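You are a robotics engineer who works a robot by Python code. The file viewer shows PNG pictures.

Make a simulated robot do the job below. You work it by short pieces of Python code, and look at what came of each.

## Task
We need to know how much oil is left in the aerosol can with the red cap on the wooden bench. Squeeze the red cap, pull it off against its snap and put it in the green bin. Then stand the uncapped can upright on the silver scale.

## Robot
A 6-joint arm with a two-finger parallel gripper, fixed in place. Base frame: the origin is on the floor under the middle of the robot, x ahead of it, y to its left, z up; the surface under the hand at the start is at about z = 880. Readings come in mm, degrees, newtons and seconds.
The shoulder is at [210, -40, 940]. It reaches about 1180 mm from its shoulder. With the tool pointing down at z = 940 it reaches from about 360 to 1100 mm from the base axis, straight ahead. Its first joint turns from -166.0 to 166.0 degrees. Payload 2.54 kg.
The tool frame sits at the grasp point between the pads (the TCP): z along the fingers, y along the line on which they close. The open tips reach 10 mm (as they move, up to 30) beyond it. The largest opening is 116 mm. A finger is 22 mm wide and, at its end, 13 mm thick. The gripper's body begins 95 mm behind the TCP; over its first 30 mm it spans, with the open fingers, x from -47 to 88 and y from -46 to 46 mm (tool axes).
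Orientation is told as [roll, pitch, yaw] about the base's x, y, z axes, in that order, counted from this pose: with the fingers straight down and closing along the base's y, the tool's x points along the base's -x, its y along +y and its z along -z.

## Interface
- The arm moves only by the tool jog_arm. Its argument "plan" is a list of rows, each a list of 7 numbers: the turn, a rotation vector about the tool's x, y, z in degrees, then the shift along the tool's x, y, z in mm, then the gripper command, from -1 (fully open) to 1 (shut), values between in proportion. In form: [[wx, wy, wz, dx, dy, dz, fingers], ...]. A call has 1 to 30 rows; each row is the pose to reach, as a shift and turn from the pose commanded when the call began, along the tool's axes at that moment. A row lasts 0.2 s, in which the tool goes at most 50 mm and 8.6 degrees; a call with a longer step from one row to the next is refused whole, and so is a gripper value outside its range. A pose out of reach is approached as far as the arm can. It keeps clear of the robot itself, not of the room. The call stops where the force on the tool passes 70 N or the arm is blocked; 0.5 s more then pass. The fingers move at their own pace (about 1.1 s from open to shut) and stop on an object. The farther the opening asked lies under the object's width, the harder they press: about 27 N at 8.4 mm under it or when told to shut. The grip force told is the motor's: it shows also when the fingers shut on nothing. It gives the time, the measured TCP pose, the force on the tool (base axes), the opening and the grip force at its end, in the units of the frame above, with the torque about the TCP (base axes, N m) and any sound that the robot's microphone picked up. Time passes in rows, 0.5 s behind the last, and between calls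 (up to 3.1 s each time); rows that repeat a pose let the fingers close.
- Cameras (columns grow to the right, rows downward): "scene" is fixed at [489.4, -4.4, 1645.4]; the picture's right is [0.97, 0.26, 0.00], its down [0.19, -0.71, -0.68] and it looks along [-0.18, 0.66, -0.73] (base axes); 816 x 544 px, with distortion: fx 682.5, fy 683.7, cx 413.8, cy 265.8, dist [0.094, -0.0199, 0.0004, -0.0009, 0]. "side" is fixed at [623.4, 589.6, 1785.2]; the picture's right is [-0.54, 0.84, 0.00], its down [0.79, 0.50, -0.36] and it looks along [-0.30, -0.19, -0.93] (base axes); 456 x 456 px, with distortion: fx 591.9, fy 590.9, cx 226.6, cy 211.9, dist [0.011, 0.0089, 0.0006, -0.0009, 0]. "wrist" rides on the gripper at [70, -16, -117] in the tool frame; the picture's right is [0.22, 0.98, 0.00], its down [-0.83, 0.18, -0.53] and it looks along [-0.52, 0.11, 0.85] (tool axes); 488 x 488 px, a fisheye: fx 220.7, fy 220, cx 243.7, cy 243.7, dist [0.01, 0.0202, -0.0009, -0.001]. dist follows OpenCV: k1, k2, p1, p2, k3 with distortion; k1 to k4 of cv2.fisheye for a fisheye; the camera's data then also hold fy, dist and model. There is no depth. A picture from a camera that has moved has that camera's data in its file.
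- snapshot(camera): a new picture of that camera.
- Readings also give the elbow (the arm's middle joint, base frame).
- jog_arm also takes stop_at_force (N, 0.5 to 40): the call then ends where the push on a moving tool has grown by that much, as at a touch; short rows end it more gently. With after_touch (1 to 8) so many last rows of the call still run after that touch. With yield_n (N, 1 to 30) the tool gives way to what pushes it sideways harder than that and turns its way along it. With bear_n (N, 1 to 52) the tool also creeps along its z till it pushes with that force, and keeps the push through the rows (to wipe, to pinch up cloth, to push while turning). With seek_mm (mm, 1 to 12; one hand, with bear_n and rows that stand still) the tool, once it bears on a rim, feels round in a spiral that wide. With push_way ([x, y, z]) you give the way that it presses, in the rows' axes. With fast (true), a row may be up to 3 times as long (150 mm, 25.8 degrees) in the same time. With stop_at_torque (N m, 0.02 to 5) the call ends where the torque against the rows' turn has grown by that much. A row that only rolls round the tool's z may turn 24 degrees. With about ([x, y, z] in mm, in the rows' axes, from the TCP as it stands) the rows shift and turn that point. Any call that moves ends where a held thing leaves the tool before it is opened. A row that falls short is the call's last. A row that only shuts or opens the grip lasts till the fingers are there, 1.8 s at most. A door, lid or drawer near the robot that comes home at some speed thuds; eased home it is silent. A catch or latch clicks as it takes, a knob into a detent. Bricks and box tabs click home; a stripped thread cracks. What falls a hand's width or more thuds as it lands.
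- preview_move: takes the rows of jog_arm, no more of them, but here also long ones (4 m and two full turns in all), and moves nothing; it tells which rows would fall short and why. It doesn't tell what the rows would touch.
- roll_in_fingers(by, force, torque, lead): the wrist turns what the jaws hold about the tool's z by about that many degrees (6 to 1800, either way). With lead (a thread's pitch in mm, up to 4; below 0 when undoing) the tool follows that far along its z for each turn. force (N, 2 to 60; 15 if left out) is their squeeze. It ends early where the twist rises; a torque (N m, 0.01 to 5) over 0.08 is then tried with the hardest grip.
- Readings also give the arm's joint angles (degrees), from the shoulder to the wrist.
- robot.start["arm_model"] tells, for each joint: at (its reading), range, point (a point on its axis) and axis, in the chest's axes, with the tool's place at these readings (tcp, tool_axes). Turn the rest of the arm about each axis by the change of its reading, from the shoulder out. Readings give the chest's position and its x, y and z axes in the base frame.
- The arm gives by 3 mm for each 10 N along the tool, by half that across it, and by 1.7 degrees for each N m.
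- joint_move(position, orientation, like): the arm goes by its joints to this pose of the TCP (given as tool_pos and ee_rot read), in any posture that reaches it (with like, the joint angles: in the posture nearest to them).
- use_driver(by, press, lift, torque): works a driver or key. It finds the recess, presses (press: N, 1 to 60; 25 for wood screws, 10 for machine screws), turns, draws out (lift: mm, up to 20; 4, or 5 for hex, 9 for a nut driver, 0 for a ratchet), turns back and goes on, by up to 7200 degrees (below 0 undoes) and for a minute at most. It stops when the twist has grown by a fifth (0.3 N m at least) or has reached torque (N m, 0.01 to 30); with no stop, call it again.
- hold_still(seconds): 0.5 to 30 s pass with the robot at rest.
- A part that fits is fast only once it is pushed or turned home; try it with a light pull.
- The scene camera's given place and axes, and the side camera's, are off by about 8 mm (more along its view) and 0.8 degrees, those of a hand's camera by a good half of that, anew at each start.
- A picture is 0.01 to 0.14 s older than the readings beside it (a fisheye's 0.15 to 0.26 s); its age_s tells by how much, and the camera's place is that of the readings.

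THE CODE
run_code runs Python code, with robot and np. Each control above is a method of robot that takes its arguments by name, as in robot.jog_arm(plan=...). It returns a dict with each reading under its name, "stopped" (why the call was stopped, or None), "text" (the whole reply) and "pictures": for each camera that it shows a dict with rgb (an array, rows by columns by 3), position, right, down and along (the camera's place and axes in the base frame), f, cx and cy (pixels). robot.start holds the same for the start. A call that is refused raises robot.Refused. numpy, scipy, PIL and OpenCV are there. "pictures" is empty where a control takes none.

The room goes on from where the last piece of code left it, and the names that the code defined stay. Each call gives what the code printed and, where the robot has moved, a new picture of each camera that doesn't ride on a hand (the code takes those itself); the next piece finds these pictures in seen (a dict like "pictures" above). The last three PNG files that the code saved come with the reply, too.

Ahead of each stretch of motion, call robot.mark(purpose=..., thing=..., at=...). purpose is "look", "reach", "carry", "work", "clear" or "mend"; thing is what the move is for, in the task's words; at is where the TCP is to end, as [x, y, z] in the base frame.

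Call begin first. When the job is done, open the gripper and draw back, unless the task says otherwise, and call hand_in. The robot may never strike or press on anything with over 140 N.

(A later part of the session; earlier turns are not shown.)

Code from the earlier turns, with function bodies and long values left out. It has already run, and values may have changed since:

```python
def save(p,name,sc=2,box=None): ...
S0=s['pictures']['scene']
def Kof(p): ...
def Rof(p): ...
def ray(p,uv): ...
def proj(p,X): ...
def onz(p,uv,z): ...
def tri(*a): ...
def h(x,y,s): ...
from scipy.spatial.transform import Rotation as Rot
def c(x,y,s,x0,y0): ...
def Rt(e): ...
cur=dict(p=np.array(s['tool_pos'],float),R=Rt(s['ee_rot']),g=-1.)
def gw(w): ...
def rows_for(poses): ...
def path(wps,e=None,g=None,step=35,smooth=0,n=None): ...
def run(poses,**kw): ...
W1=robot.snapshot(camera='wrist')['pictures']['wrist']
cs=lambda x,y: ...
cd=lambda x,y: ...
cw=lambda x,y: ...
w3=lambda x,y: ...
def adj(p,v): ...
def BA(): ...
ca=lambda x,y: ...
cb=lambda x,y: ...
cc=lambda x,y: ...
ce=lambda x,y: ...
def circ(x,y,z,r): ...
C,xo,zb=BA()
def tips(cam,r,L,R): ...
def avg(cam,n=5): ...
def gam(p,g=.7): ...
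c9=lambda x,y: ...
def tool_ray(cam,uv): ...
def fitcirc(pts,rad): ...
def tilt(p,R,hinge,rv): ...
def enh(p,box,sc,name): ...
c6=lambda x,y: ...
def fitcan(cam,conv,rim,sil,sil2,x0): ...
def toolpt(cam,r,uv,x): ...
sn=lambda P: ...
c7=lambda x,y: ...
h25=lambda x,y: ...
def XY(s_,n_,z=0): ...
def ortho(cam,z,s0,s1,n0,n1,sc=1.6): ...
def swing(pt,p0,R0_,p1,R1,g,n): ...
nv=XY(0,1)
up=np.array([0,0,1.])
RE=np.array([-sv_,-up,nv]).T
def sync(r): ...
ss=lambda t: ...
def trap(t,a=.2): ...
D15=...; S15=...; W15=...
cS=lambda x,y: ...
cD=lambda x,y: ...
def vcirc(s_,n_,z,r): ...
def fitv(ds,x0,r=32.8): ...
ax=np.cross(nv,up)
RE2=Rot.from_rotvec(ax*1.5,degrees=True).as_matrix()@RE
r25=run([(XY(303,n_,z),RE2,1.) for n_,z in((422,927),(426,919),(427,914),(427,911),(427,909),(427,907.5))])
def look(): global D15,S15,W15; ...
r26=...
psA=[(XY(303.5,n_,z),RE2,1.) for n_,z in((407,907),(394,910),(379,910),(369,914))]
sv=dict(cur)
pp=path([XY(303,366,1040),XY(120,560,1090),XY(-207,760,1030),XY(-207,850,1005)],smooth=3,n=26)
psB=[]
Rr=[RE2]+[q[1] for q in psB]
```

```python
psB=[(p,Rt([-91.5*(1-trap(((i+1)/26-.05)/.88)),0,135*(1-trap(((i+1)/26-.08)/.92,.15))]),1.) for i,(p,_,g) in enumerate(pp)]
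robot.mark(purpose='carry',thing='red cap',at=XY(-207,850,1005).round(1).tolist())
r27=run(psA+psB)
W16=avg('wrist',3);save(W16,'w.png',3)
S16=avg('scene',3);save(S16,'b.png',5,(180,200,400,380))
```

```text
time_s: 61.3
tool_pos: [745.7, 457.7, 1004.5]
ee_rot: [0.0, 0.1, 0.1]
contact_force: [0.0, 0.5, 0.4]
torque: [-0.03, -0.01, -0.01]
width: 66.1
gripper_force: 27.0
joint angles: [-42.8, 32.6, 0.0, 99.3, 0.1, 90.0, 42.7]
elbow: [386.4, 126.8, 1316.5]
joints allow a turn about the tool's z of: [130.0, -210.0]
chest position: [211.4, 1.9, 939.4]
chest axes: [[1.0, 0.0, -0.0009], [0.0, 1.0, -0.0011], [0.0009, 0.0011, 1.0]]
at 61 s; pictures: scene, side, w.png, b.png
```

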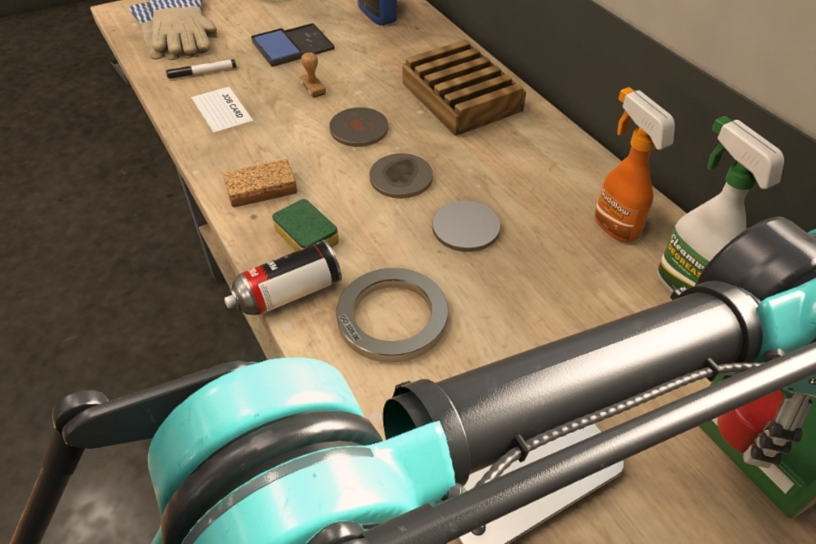

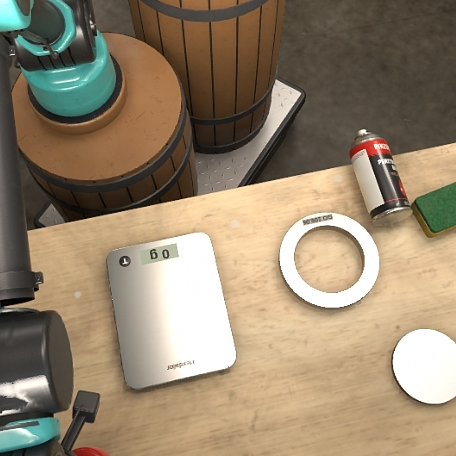

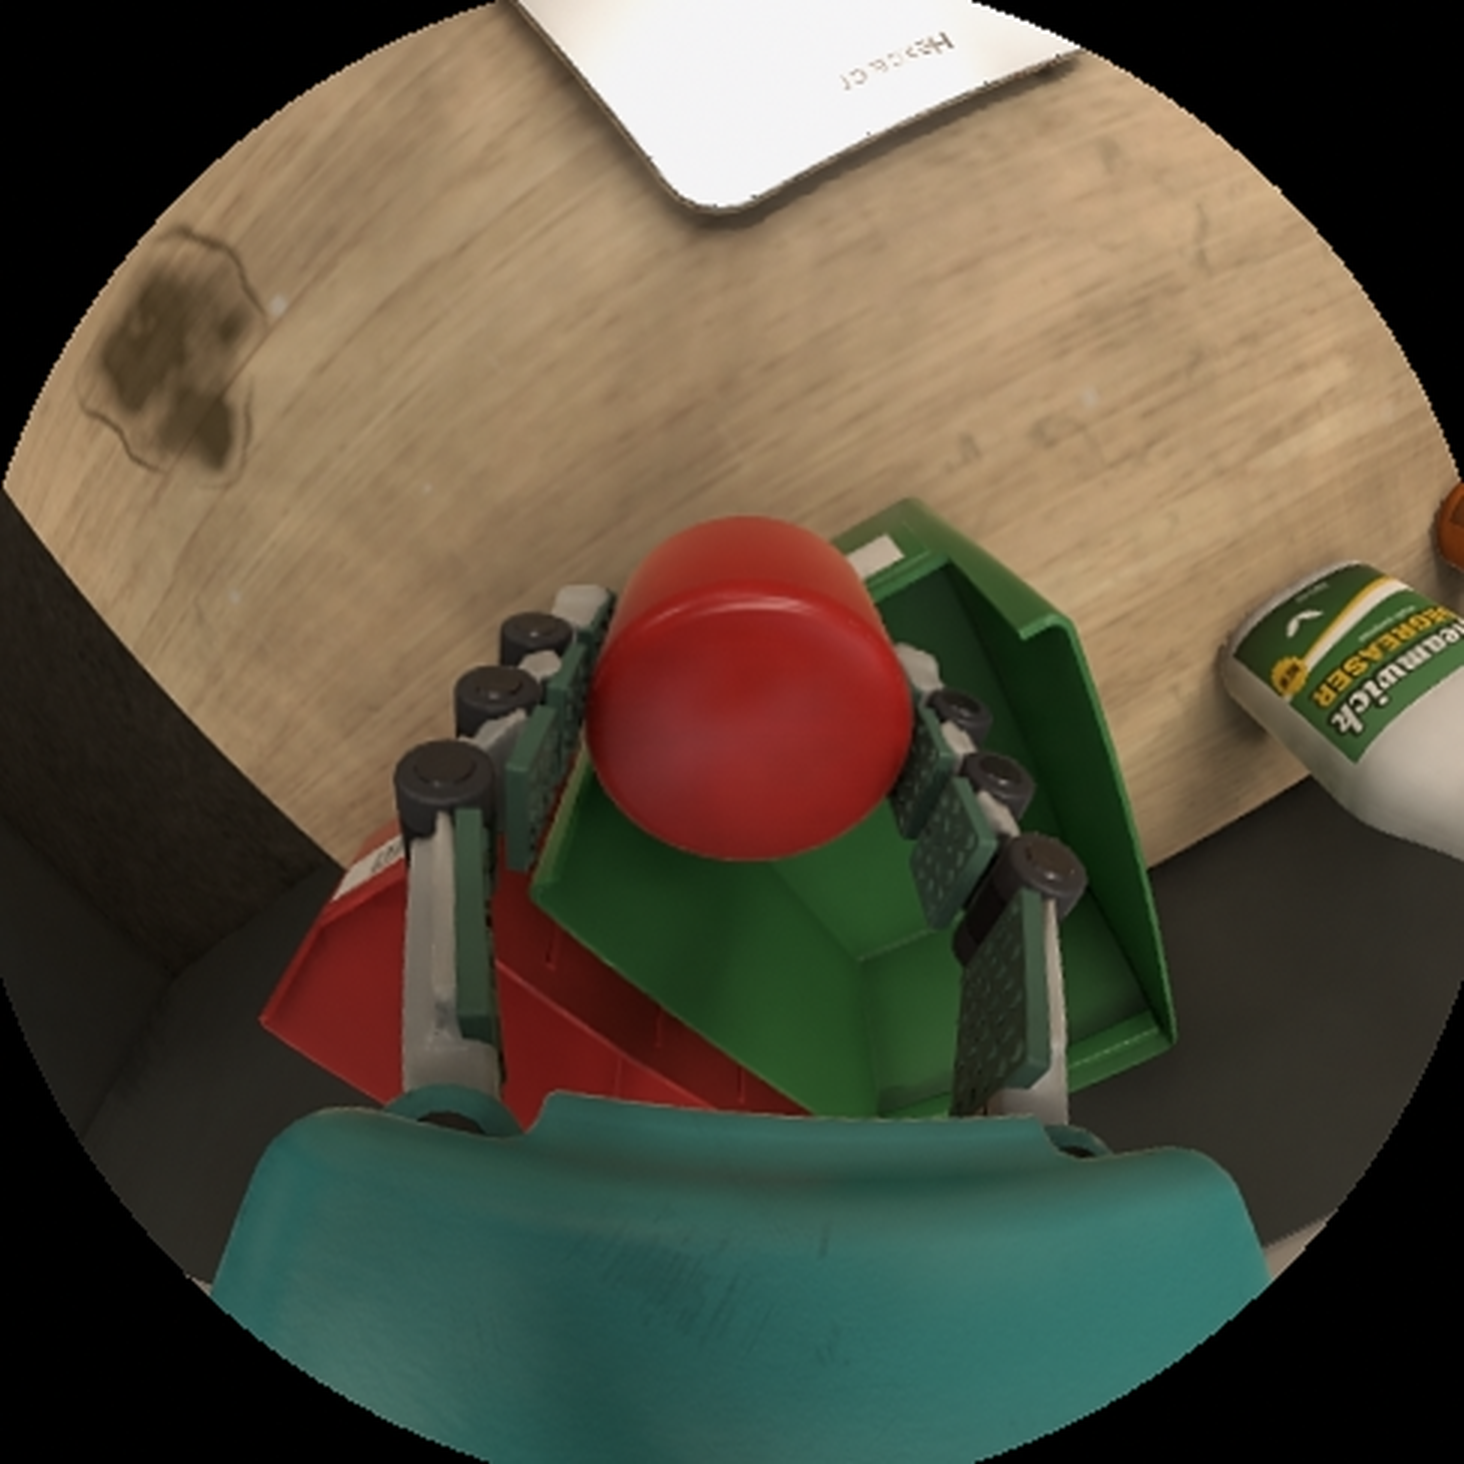

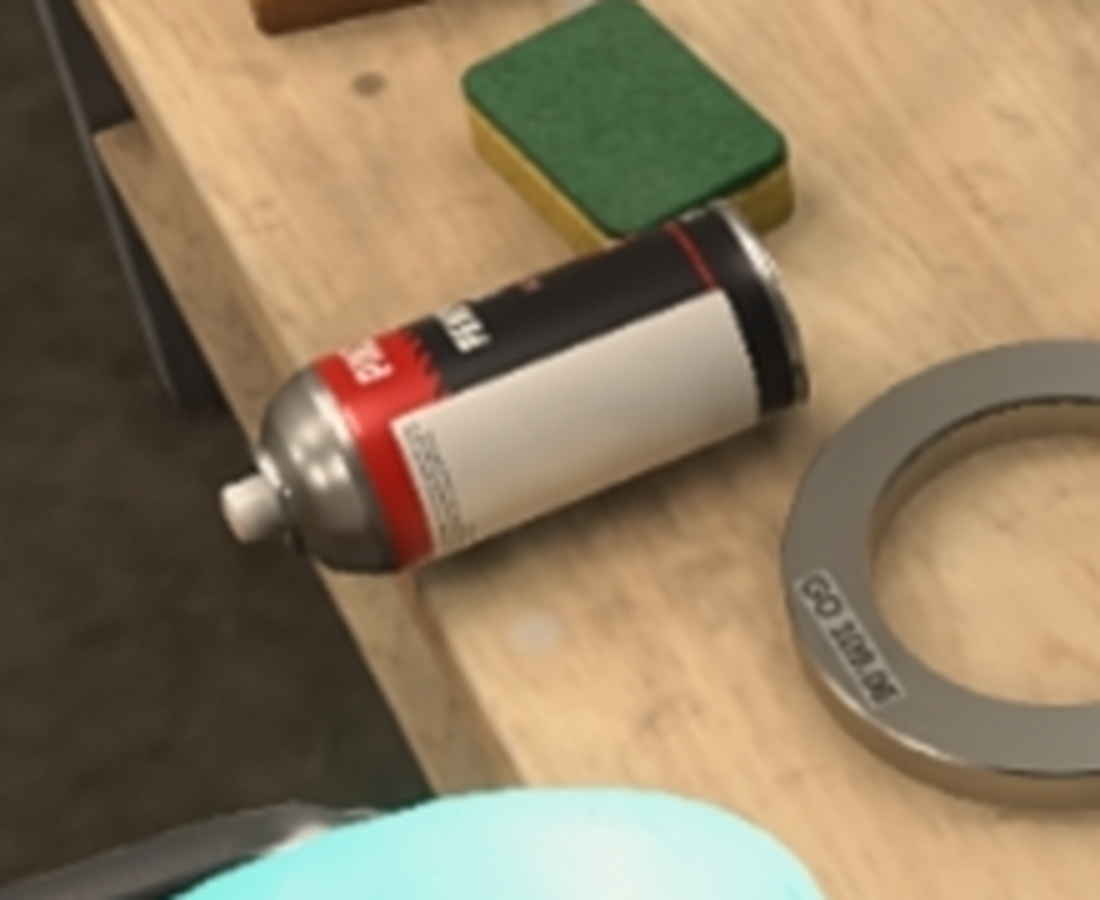

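```python
Wc=adj(W16,xo[12:18])
for n,p,z in(('fl top in',(1058,628),1006),('fl top out',(1070,620),1006),('fr top',(533,892),1006),('r rim',(810,1110),1006),('bl top',(1176,1045),1006),('fl foot',(912,497),879),('br floor',(862,962),882),('spot5',(1090,398),879)):
    print(n,sn(onz(Wc,w3(*p),z)))
print(sn(np.array([653.3,575.8])))
P,e=tri((Wc,w3(1068,622)),(C['S'],h(1449,725,2)),(C['W1'],w3(414,910)));print(P,sn(P),e)
P,e=tri((Wc,w3(945,560)),(C['S'],h(1432,795,2)));print('front wall top',P,sn(P),e)
for p in[(1020,632)]: print('tab',sn(onz(Wc,w3(*p),1004)))
save(W16,'w.png',7,(270,150,410,370));save(S0,'a.png',6,(680,300,816,530));save(W1,'b.png',7,(100,250,240,380))
```

```text
fl top in [-135.9  868.9]
fl top out [-132.8  868.6]
fr top [-277.8  867.2]
r rim [-279.4 1023.3]
bl top [-132.5 1097.7]
fl foot [-136.9  870.9]
br floor [-274.7 1100.7]
spot5 [-54.1 869.5]
[-54.8 869.1]
[ 708.1  516.4 1007.2] [-135.6  865.9] [2.4, 1.7, 1.2]
front wall top [719.9 515.7 939. ] [-144.4  873.7] [0.7, 0.7]
tab [-143.5  866.6]
at 61 s; pictures: w.png, a.png, b.png
```

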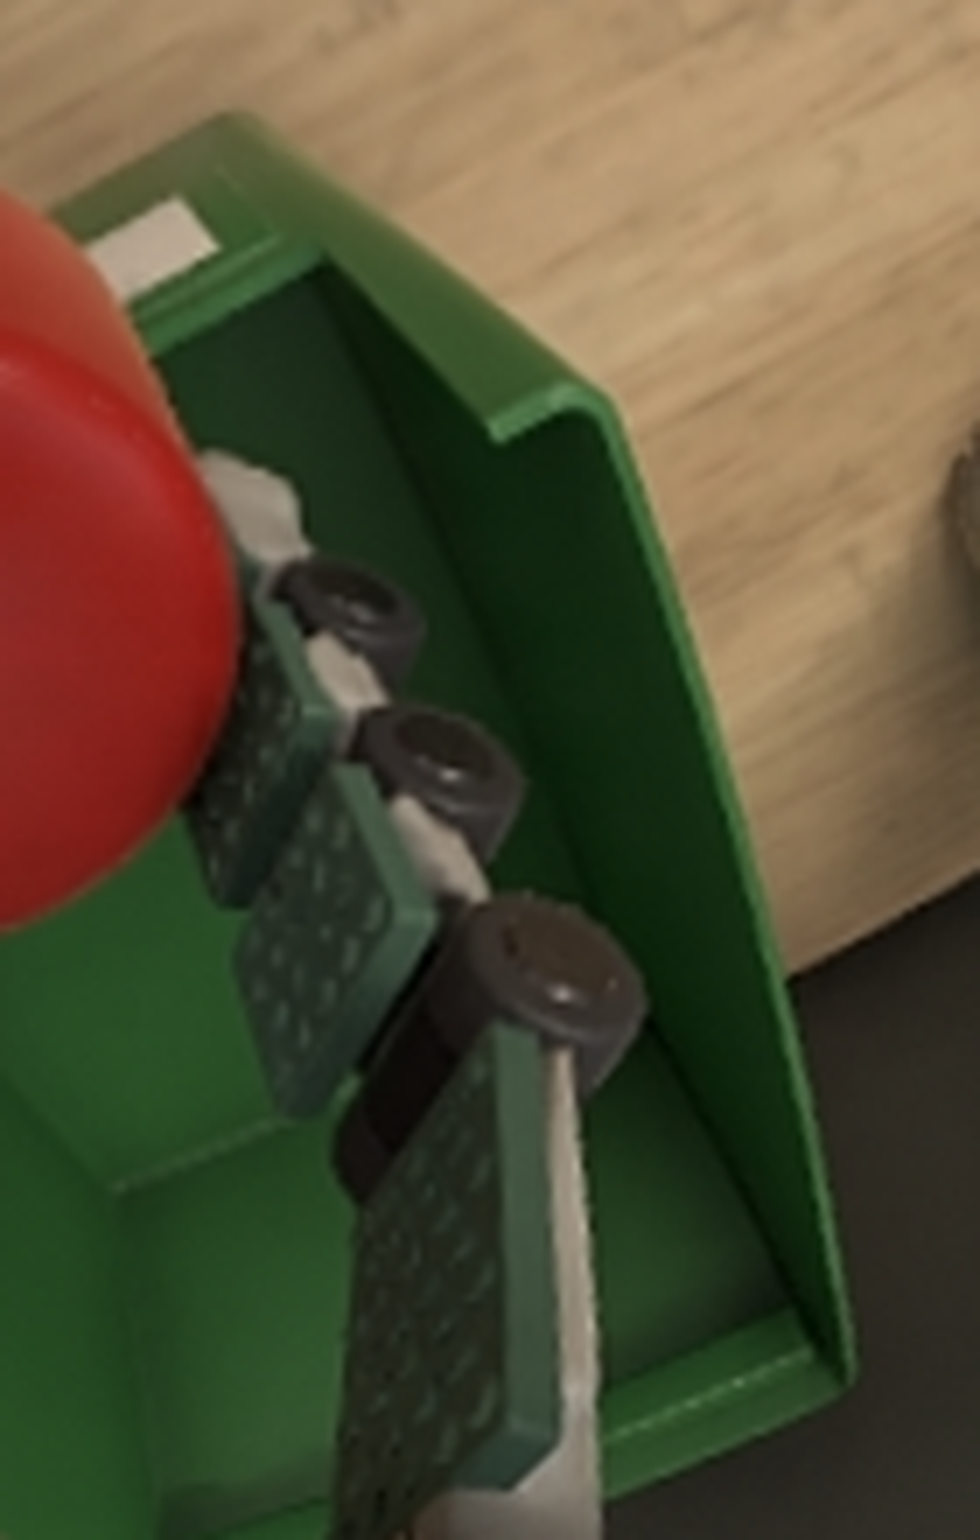

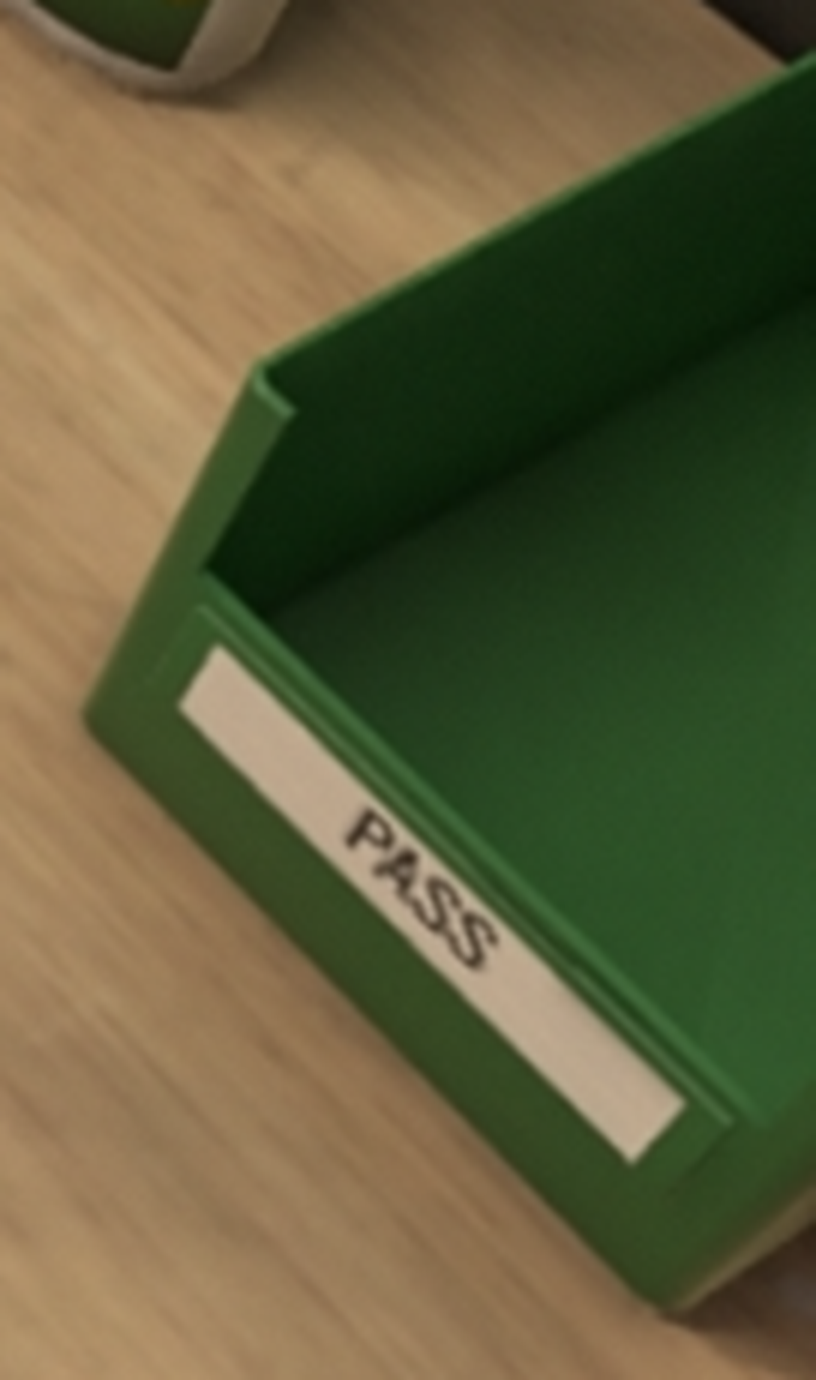

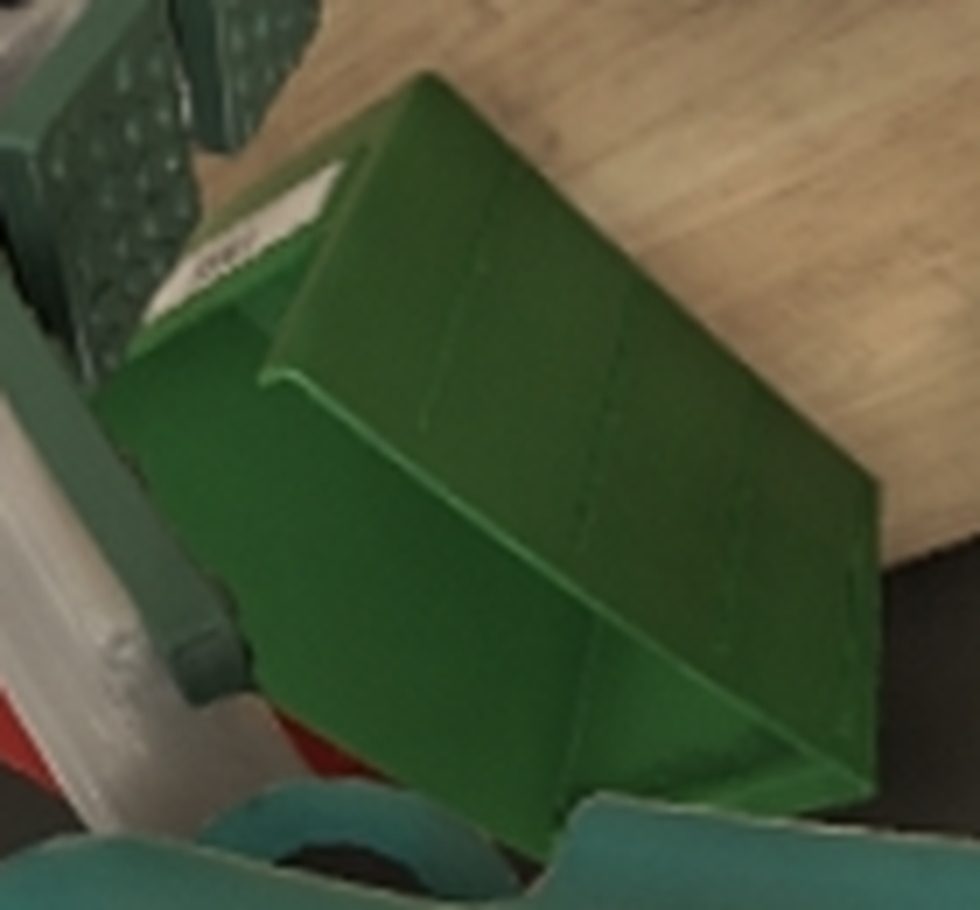

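```python
RD=Rt([0,0,0])
robot.mark(purpose='carry',thing='red cap',at=XY(-209,960,915).round(1).tolist())
r28=run(path([XY(-210,960,1005),XY(-210,960,923)],smooth=3,step=30))
if not r28['stopped']:
    r29=run([(XY(-210,960,z),RD,1.) for z in (920,917.5,915.5,913.5)],stop_at_force=3)
W16=avg('wrist',2);save(W16,'w.png',2)
```

```text
time_s: 63.5
tool_pos: [825.1, 532.8, 922.3]
ee_rot: [0.0, 0.1, 0.1]
contact_force: [-0.3, 0.5, -0.5]
torque: [0.0, -0.04, 0.01]
width: 66.1
gripper_force: 26.6
joint angles: [-42.9, 51.3, 0.0, 97.2, 0.1, 90.0, 42.8]
elbow: [462.6, 197.0, 1220.1]
joints allow a turn about the tool's z of: [130.0, -210.0]
chest position: [211.5, 2.2, 939.4]
chest axes: [[1.0, 0.0, -0.001], [0.0, 1.0, -0.0015], [0.001, 0.0015, 1.0]]
time_s: 65.1
tool_pos: [825.3, 530.9, 913.4]
ee_rot: [0.0, 0.1, 0.1]
contact_force: [0.1, 0.0, 1.0]
torque: [-0.03, 0.01, 0.0]
width: 66.1
gripper_force: 27.5
joint angles: [-42.8, 51.5, 0.0, 98.2, 0.1, 90.0, 42.8]
elbow: [462.3, 197.8, 1216.5]
joints allow a turn about the tool's z of: [130.0, -210.0]
chest position: [211.5, 2.2, 939.4]
chest axes: [[1.0, 0.0, -0.001], [0.0, 1.0, -0.0015], [0.001, 0.0015, 1.0]]
stopped in row 4: the force on the tool changed by as much as was asked; the commanded pose now lies on the row's line, as far along as the tool got
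at 65 s; pictures: scene, side, w.png
```

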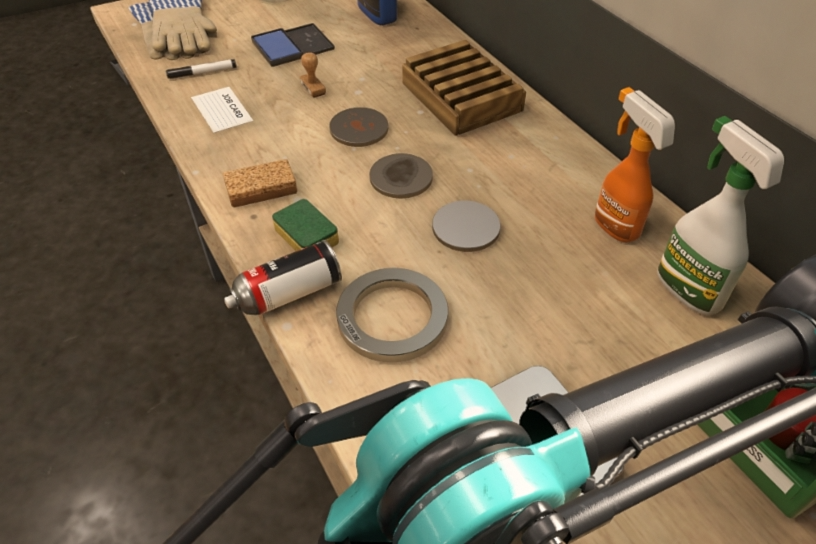

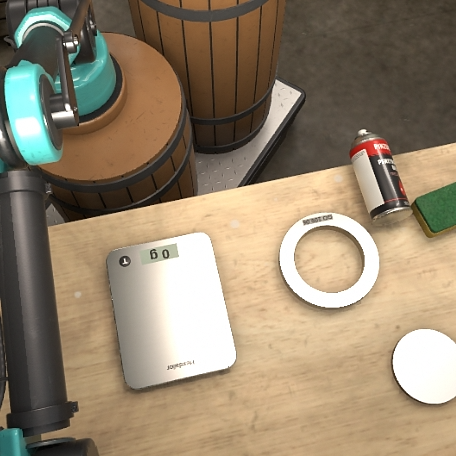

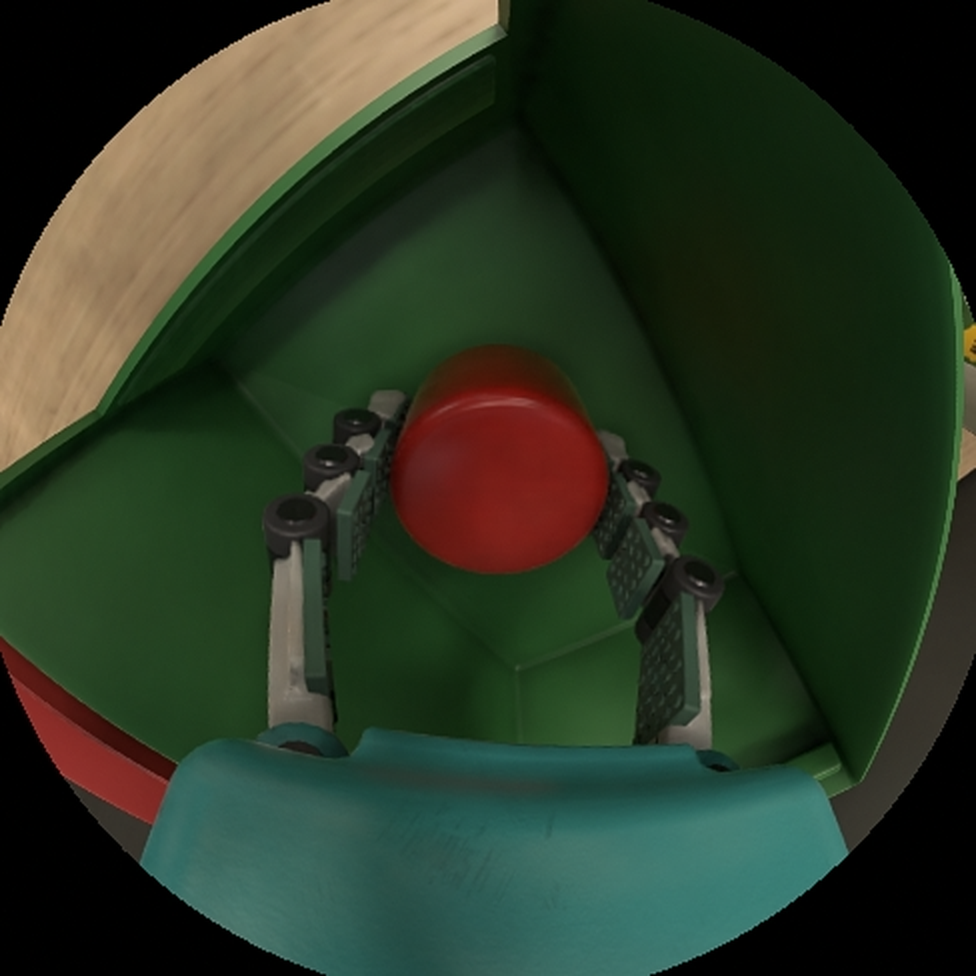

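```python
robot.mark(purpose='clear',thing='red cap',at=XY(-208,959,1010).round(1).tolist())
p0=cur['p'].copy();R=cur['R'].copy()
r30=run([(p0,R,gw(77))]+[(p0+[0,0,z],R,gw(77)) for z in (10,35,70,98)])
W17=avg('wrist',2);save(W17,'w.png',1.5)
RG=Rt([0,-90,45]);N=28
pp=path([XY(-208,780,1050),XY(100,580,1090),XY(303,455,1060),XY(303,460,975),XY(303,471,912)],smooth=3,n=N)
psC=[]
for i,(p,_,g) in enumerate(pp):
    t=(i+1)/N;b=trap((t-.2)/.66)
    psC.append((p,Rt([0,-90*b,45*b]),gw(77) if t<.3 else gw(100)))
Rr=[cur['R']]+[q[1] for q in psC]
print(max(np.degrees(Rot.from_matrix(a.T@b).magnitude()) for a,b in zip(Rr[:-1],Rr[1:])),np.linalg.norm(np.diff([q[0] for q in psC],axis=0),axis=1).max())
for q in psC[1::2]:
    wv=q[0]-247*q[1][:,2];print(sn(q[0]),round(q[0][2]),'wrist',wv.round(),round(np.linalg.norm(wv[:2]-[210,-40])))
print(robot.preview_move(plan=rows_for(psC))['text'])
```

```text
time_s: 67.0
tool_pos: [825.7, 532.4, 1012.3]
ee_rot: [-0.1, 0.2, 0.1]
contact_force: [-0.6, 0.8, 0.9]
torque: [-0.01, -0.05, -0.01]
width: 76.7
gripper_force: 0.0
joint angles: [-42.9, 51.1, 0.0, 84.4, 0.1, 90.1, 42.8]
elbow: [465.5, 195.6, 1217.9]
joints allow a turn about the tool's z of: [130.0, -210.0]
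chest position: [211.5, 2.2, 939.4]
chest axes: [[1.0, 0.0, -0.001], [0.0, 1.0, -0.0015], [0.001, 0.0015, 1.0]]
6.805572929720049 41.18321191426526
[-208.2  945.9] 1014 wrist [ 816.  522. 1261.] 826
[-208.1  906.7] 1023 wrist [ 788.  494. 1270.] 787
[-204.5  841.7] 1037 wrist [ 739.  451. 1284.] 722
[-165.   771.8] 1051 wrist [ 642.  428. 1297.] 637
[-105.6  716.2] 1063 wrist [ 516.  423. 1301.] 555
[-38.3 669.8] 1072 wrist [ 389.  419. 1291.] 493
[ 30.7 625.3] 1079 wrist [ 272.  410. 1268.] 454
[100.1 581. ] 1082 wrist [ 165.  396. 1233.] 438
[169.8 537.2] 1079 wrist [  71.  382. 1186.] 444
[239.2 494.4] 1068 wrist [  -8.  370. 1126.] 465
[300.4 458.4] 1031 wrist [ -68.  368. 1046.] 493
[303.  462.3] 965 wrist [-62. 366. 965.] 489
[303.  468.7] 925 wrist [-57. 371. 925.] 490
[303. 471.] 912 wrist [-56. 373. 912.] 491
every row is in reach
at 67 s; pictures: scene, side, w.png
```

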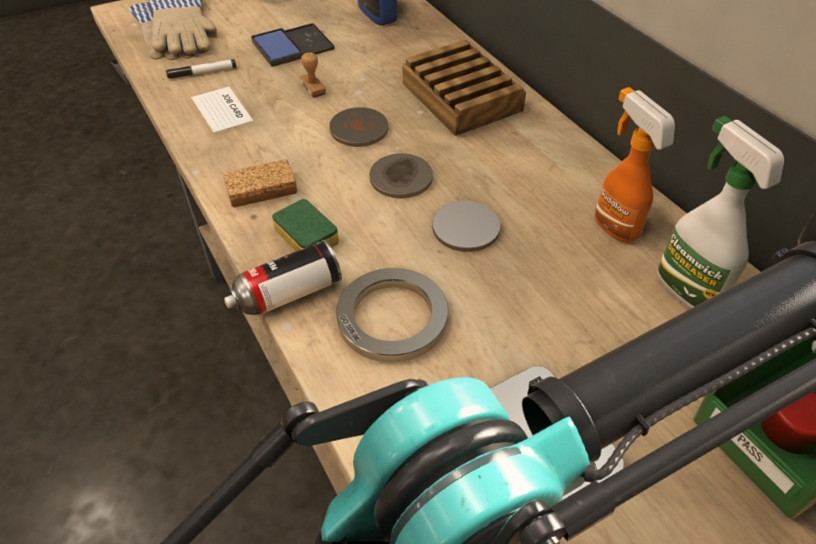

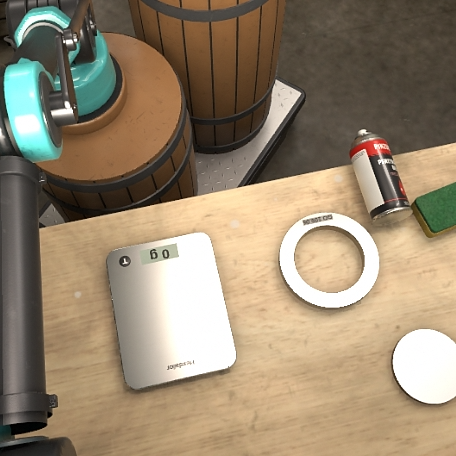

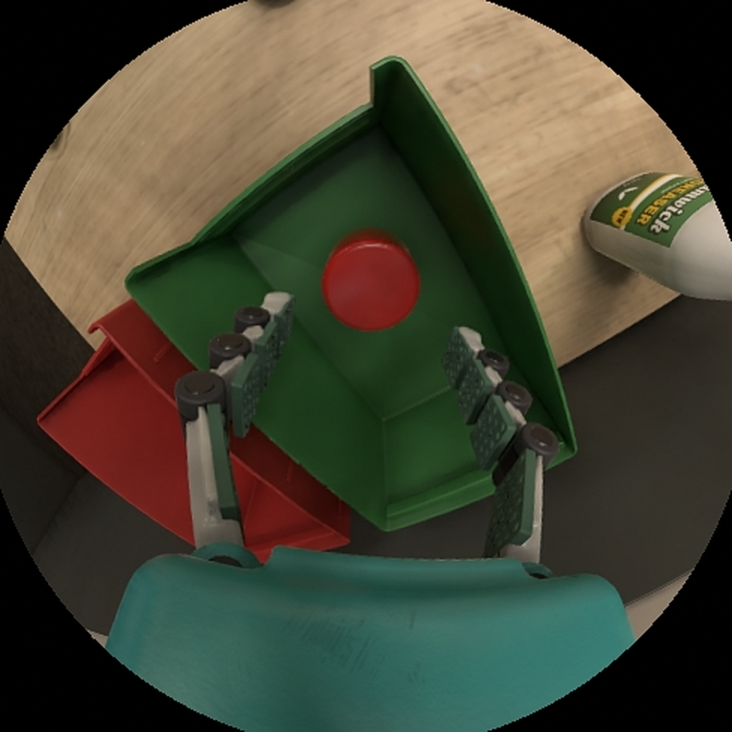

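```python
robot.mark(purpose='reach',thing='uncapped aerosol can',at=XY(303,471,912).round(1).tolist())
r31=run(psC);print(sn(r31['tool_pos']))
W15=avg('wrist',2);save(W15,'w.png',2)
D15=avg('side',2);save(D15,'a.png',5,(280,60,456,280))
S15=avg('scene',2);save(S15,'b.png',5,(140,200,380,380))
```

```text
time_s: 73.6
tool_pos: [117.9, 548.9, 913.6]
ee_rot: [8.9, -89.7, 36.3]
contact_force: [-0.2, -0.4, 1.0]
torque: [0.0, -0.02, -0.01]
width: 99.5
gripper_force: 0.0
joint angles: [-122.6, 37.7, 0.0, 162.4, -89.7, 77.5, 90.0]
elbow: [60.3, 191.1, 1289.5]
joints allow a turn about the tool's z of: [80.0, -260.0]
chest position: [210.7, 0.4, 939.6]
chest axes: [[1.0, 0.0, -0.0002], [0.0, 1.0, -0.0012], [0.0002, 0.0012, 1.0]]
[304.8 471.5]
at 74 s; pictures: scene, side, w.png, a.png, b.png
```

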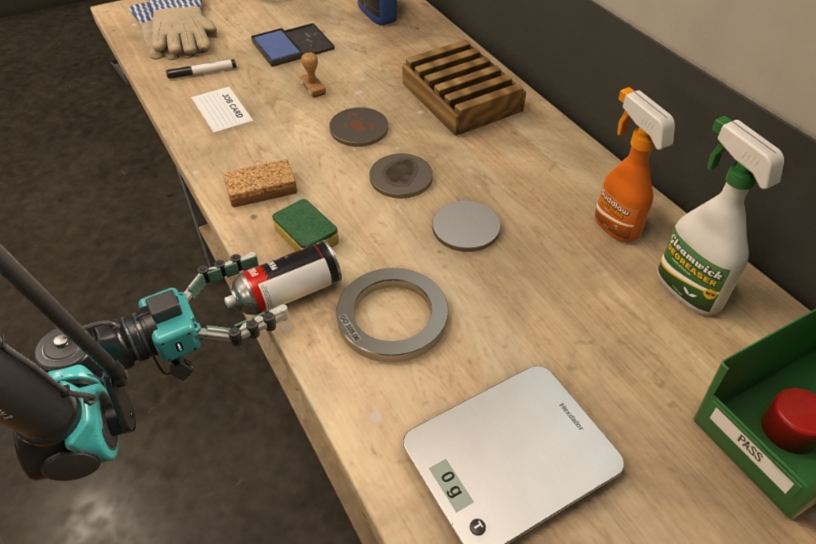

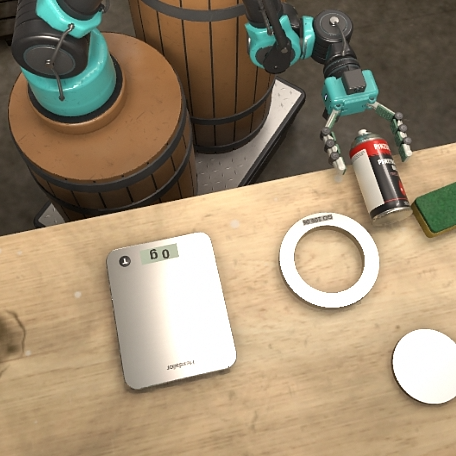

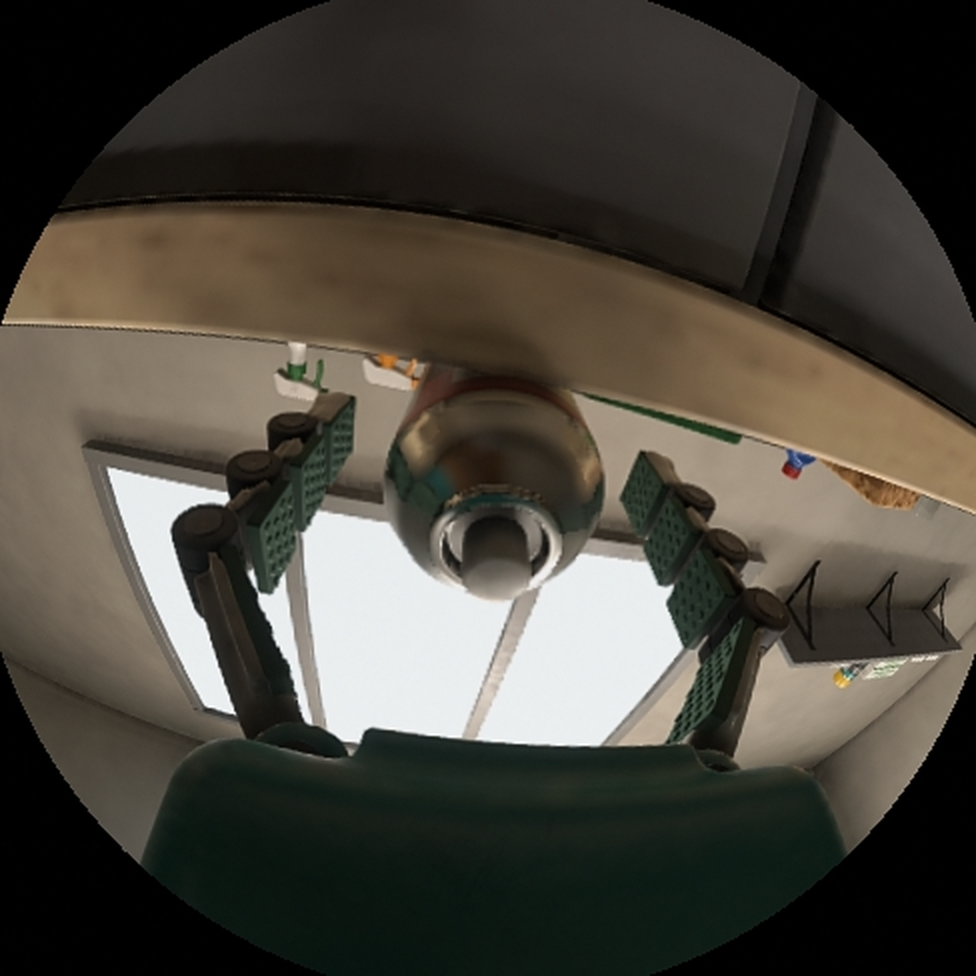

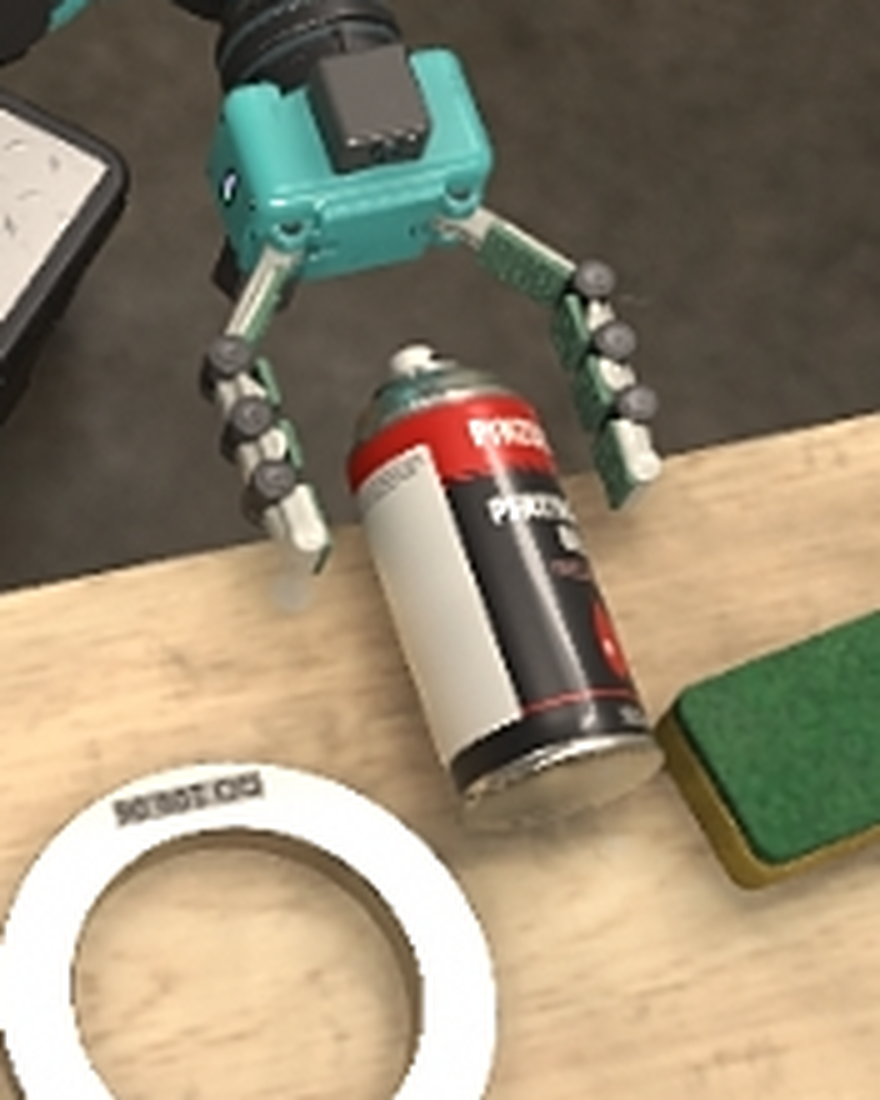

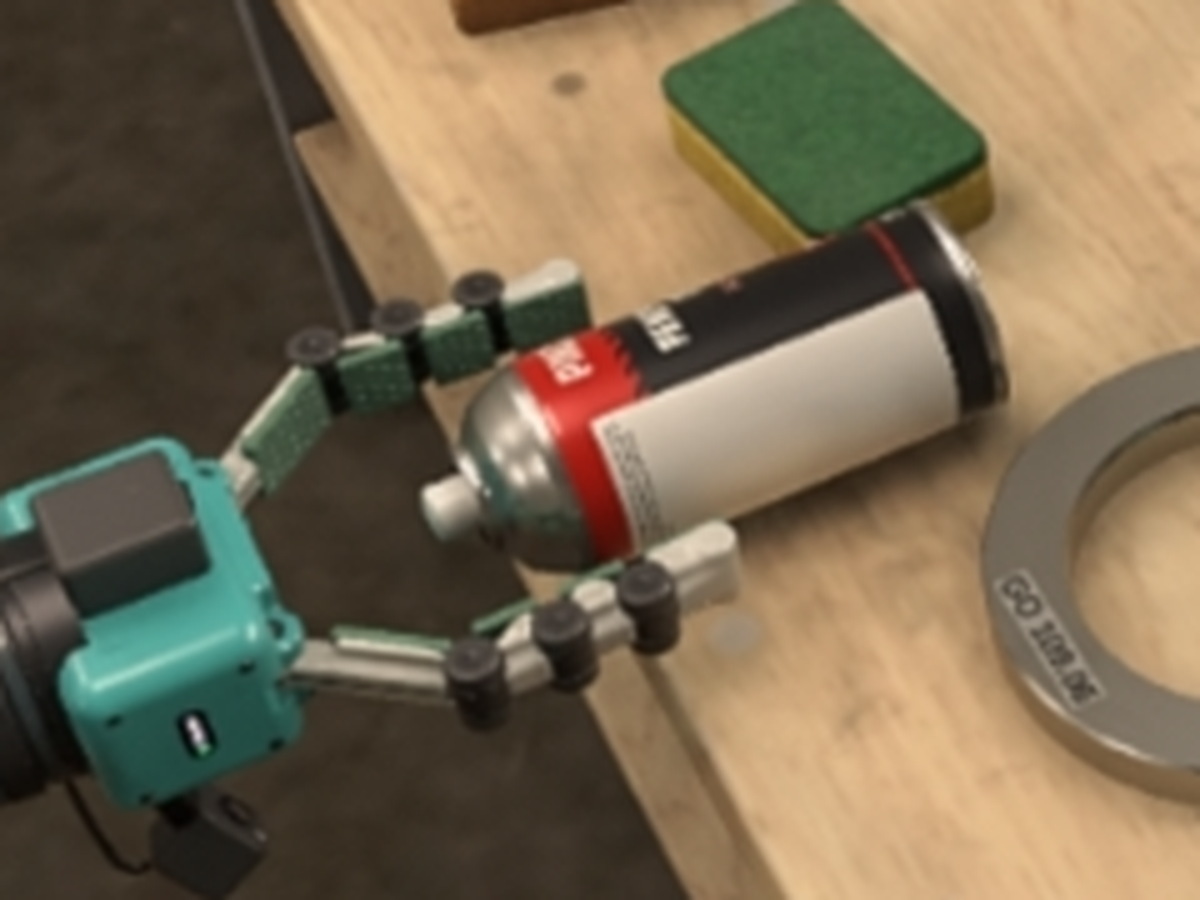

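```python
robot.mark(purpose='reach',thing='uncapped aerosol can',at=XY(304,475,912).round(1).tolist())
pG=XY(302.5,475,911)
r32=run([(pG,RG,gw(80))]*2+[(pG,RG,1.)]*3);print(sn(r32['tool_pos']))
if 62<r32['width']<68 and r32['gripper_force']>20:
    N=19;pS=np.array([510,416,1026.])
    pp=path([XY(302,480,1040),[400,470,1075],[510,416,1070],pS],smooth=3,n=N)
    psD=[(p,Rt([0,-90*(1-trap(((i+1)/N-.15)/.8)),45]),1.) for i,(p,_,g) in enumerate(pp)]
    print('lowest',[round(q[0][2]+110*q[1][2,2]-33*np.hypot(*q[1][:2,2])) for q in psD])
    pv=robot.preview_move(plan=rows_for(psD))['text'];print(pv)
    if pv.startswith('every'):
        robot.mark(purpose='carry',thing='uncapped aerosol can',at=[510,416,1007])
        r33=run(psD)
W15=avg('wrist',2);save(W15,'w.png',3)
S15=avg('scene',2);save(S15,'b.png',4,(380,250,680,544))
```

```text
time_s: 75.1
tool_pos: [123.4, 551.4, 912.6]
ee_rot: [-6.1, -89.7, 51.2]
contact_force: [0.2, -1.8, 0.2]
mean force: [-0.08, 0.3, -0.19]
torque: [-0.07, 0.08, 0.0]
width: 65.0
gripper_force: 26.6
joint angles: [-122.1, 37.8, 0.0, 162.6, -89.7, 77.0, 89.9]
elbow: [63.9, 192.9, 1293.5]
joints allow a turn about the tool's z of: [80.0, -260.0]
chest position: [210.7, 0.5, 939.5]
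chest axes: [[1.0, 0.0, -0.0002], [0.0, 1.0, -0.0013], [0.0002, 0.0013, 1.0]]
[302.6 477.2]
lowest [882, 896, 917, 945, 969, 978, 978, 974, 969, 965, 962, 960, 959, 958, 956, 949, 933, 920, 916]
every row is in reach
time_s: 79.4
tool_pos: [510.9, 418.1, 1027.9]
ee_rot: [0.2, -0.1, 44.8]
contact_force: [-0.9, 0.6, -2.8]
torque: [-0.02, -0.01, -0.01]
width: 65.0
gripper_force: 26.6
joint angles: [-56.6, 8.6, 0.0, 105.7, 0.2, 89.8, 11.7]
elbow: [244.4, 13.9, 1379.4]
joints allow a turn about the tool's z of: [160.0, -180.0]
chest position: [211.2, 0.2, 939.5]
chest axes: [[1.0, -0.0001, -0.0007], [0.0001, 1.0, -0.0009], [0.0007, 0.0009, 1.0]]
at 79 s; pictures: scene, side, w.png, b.png
```

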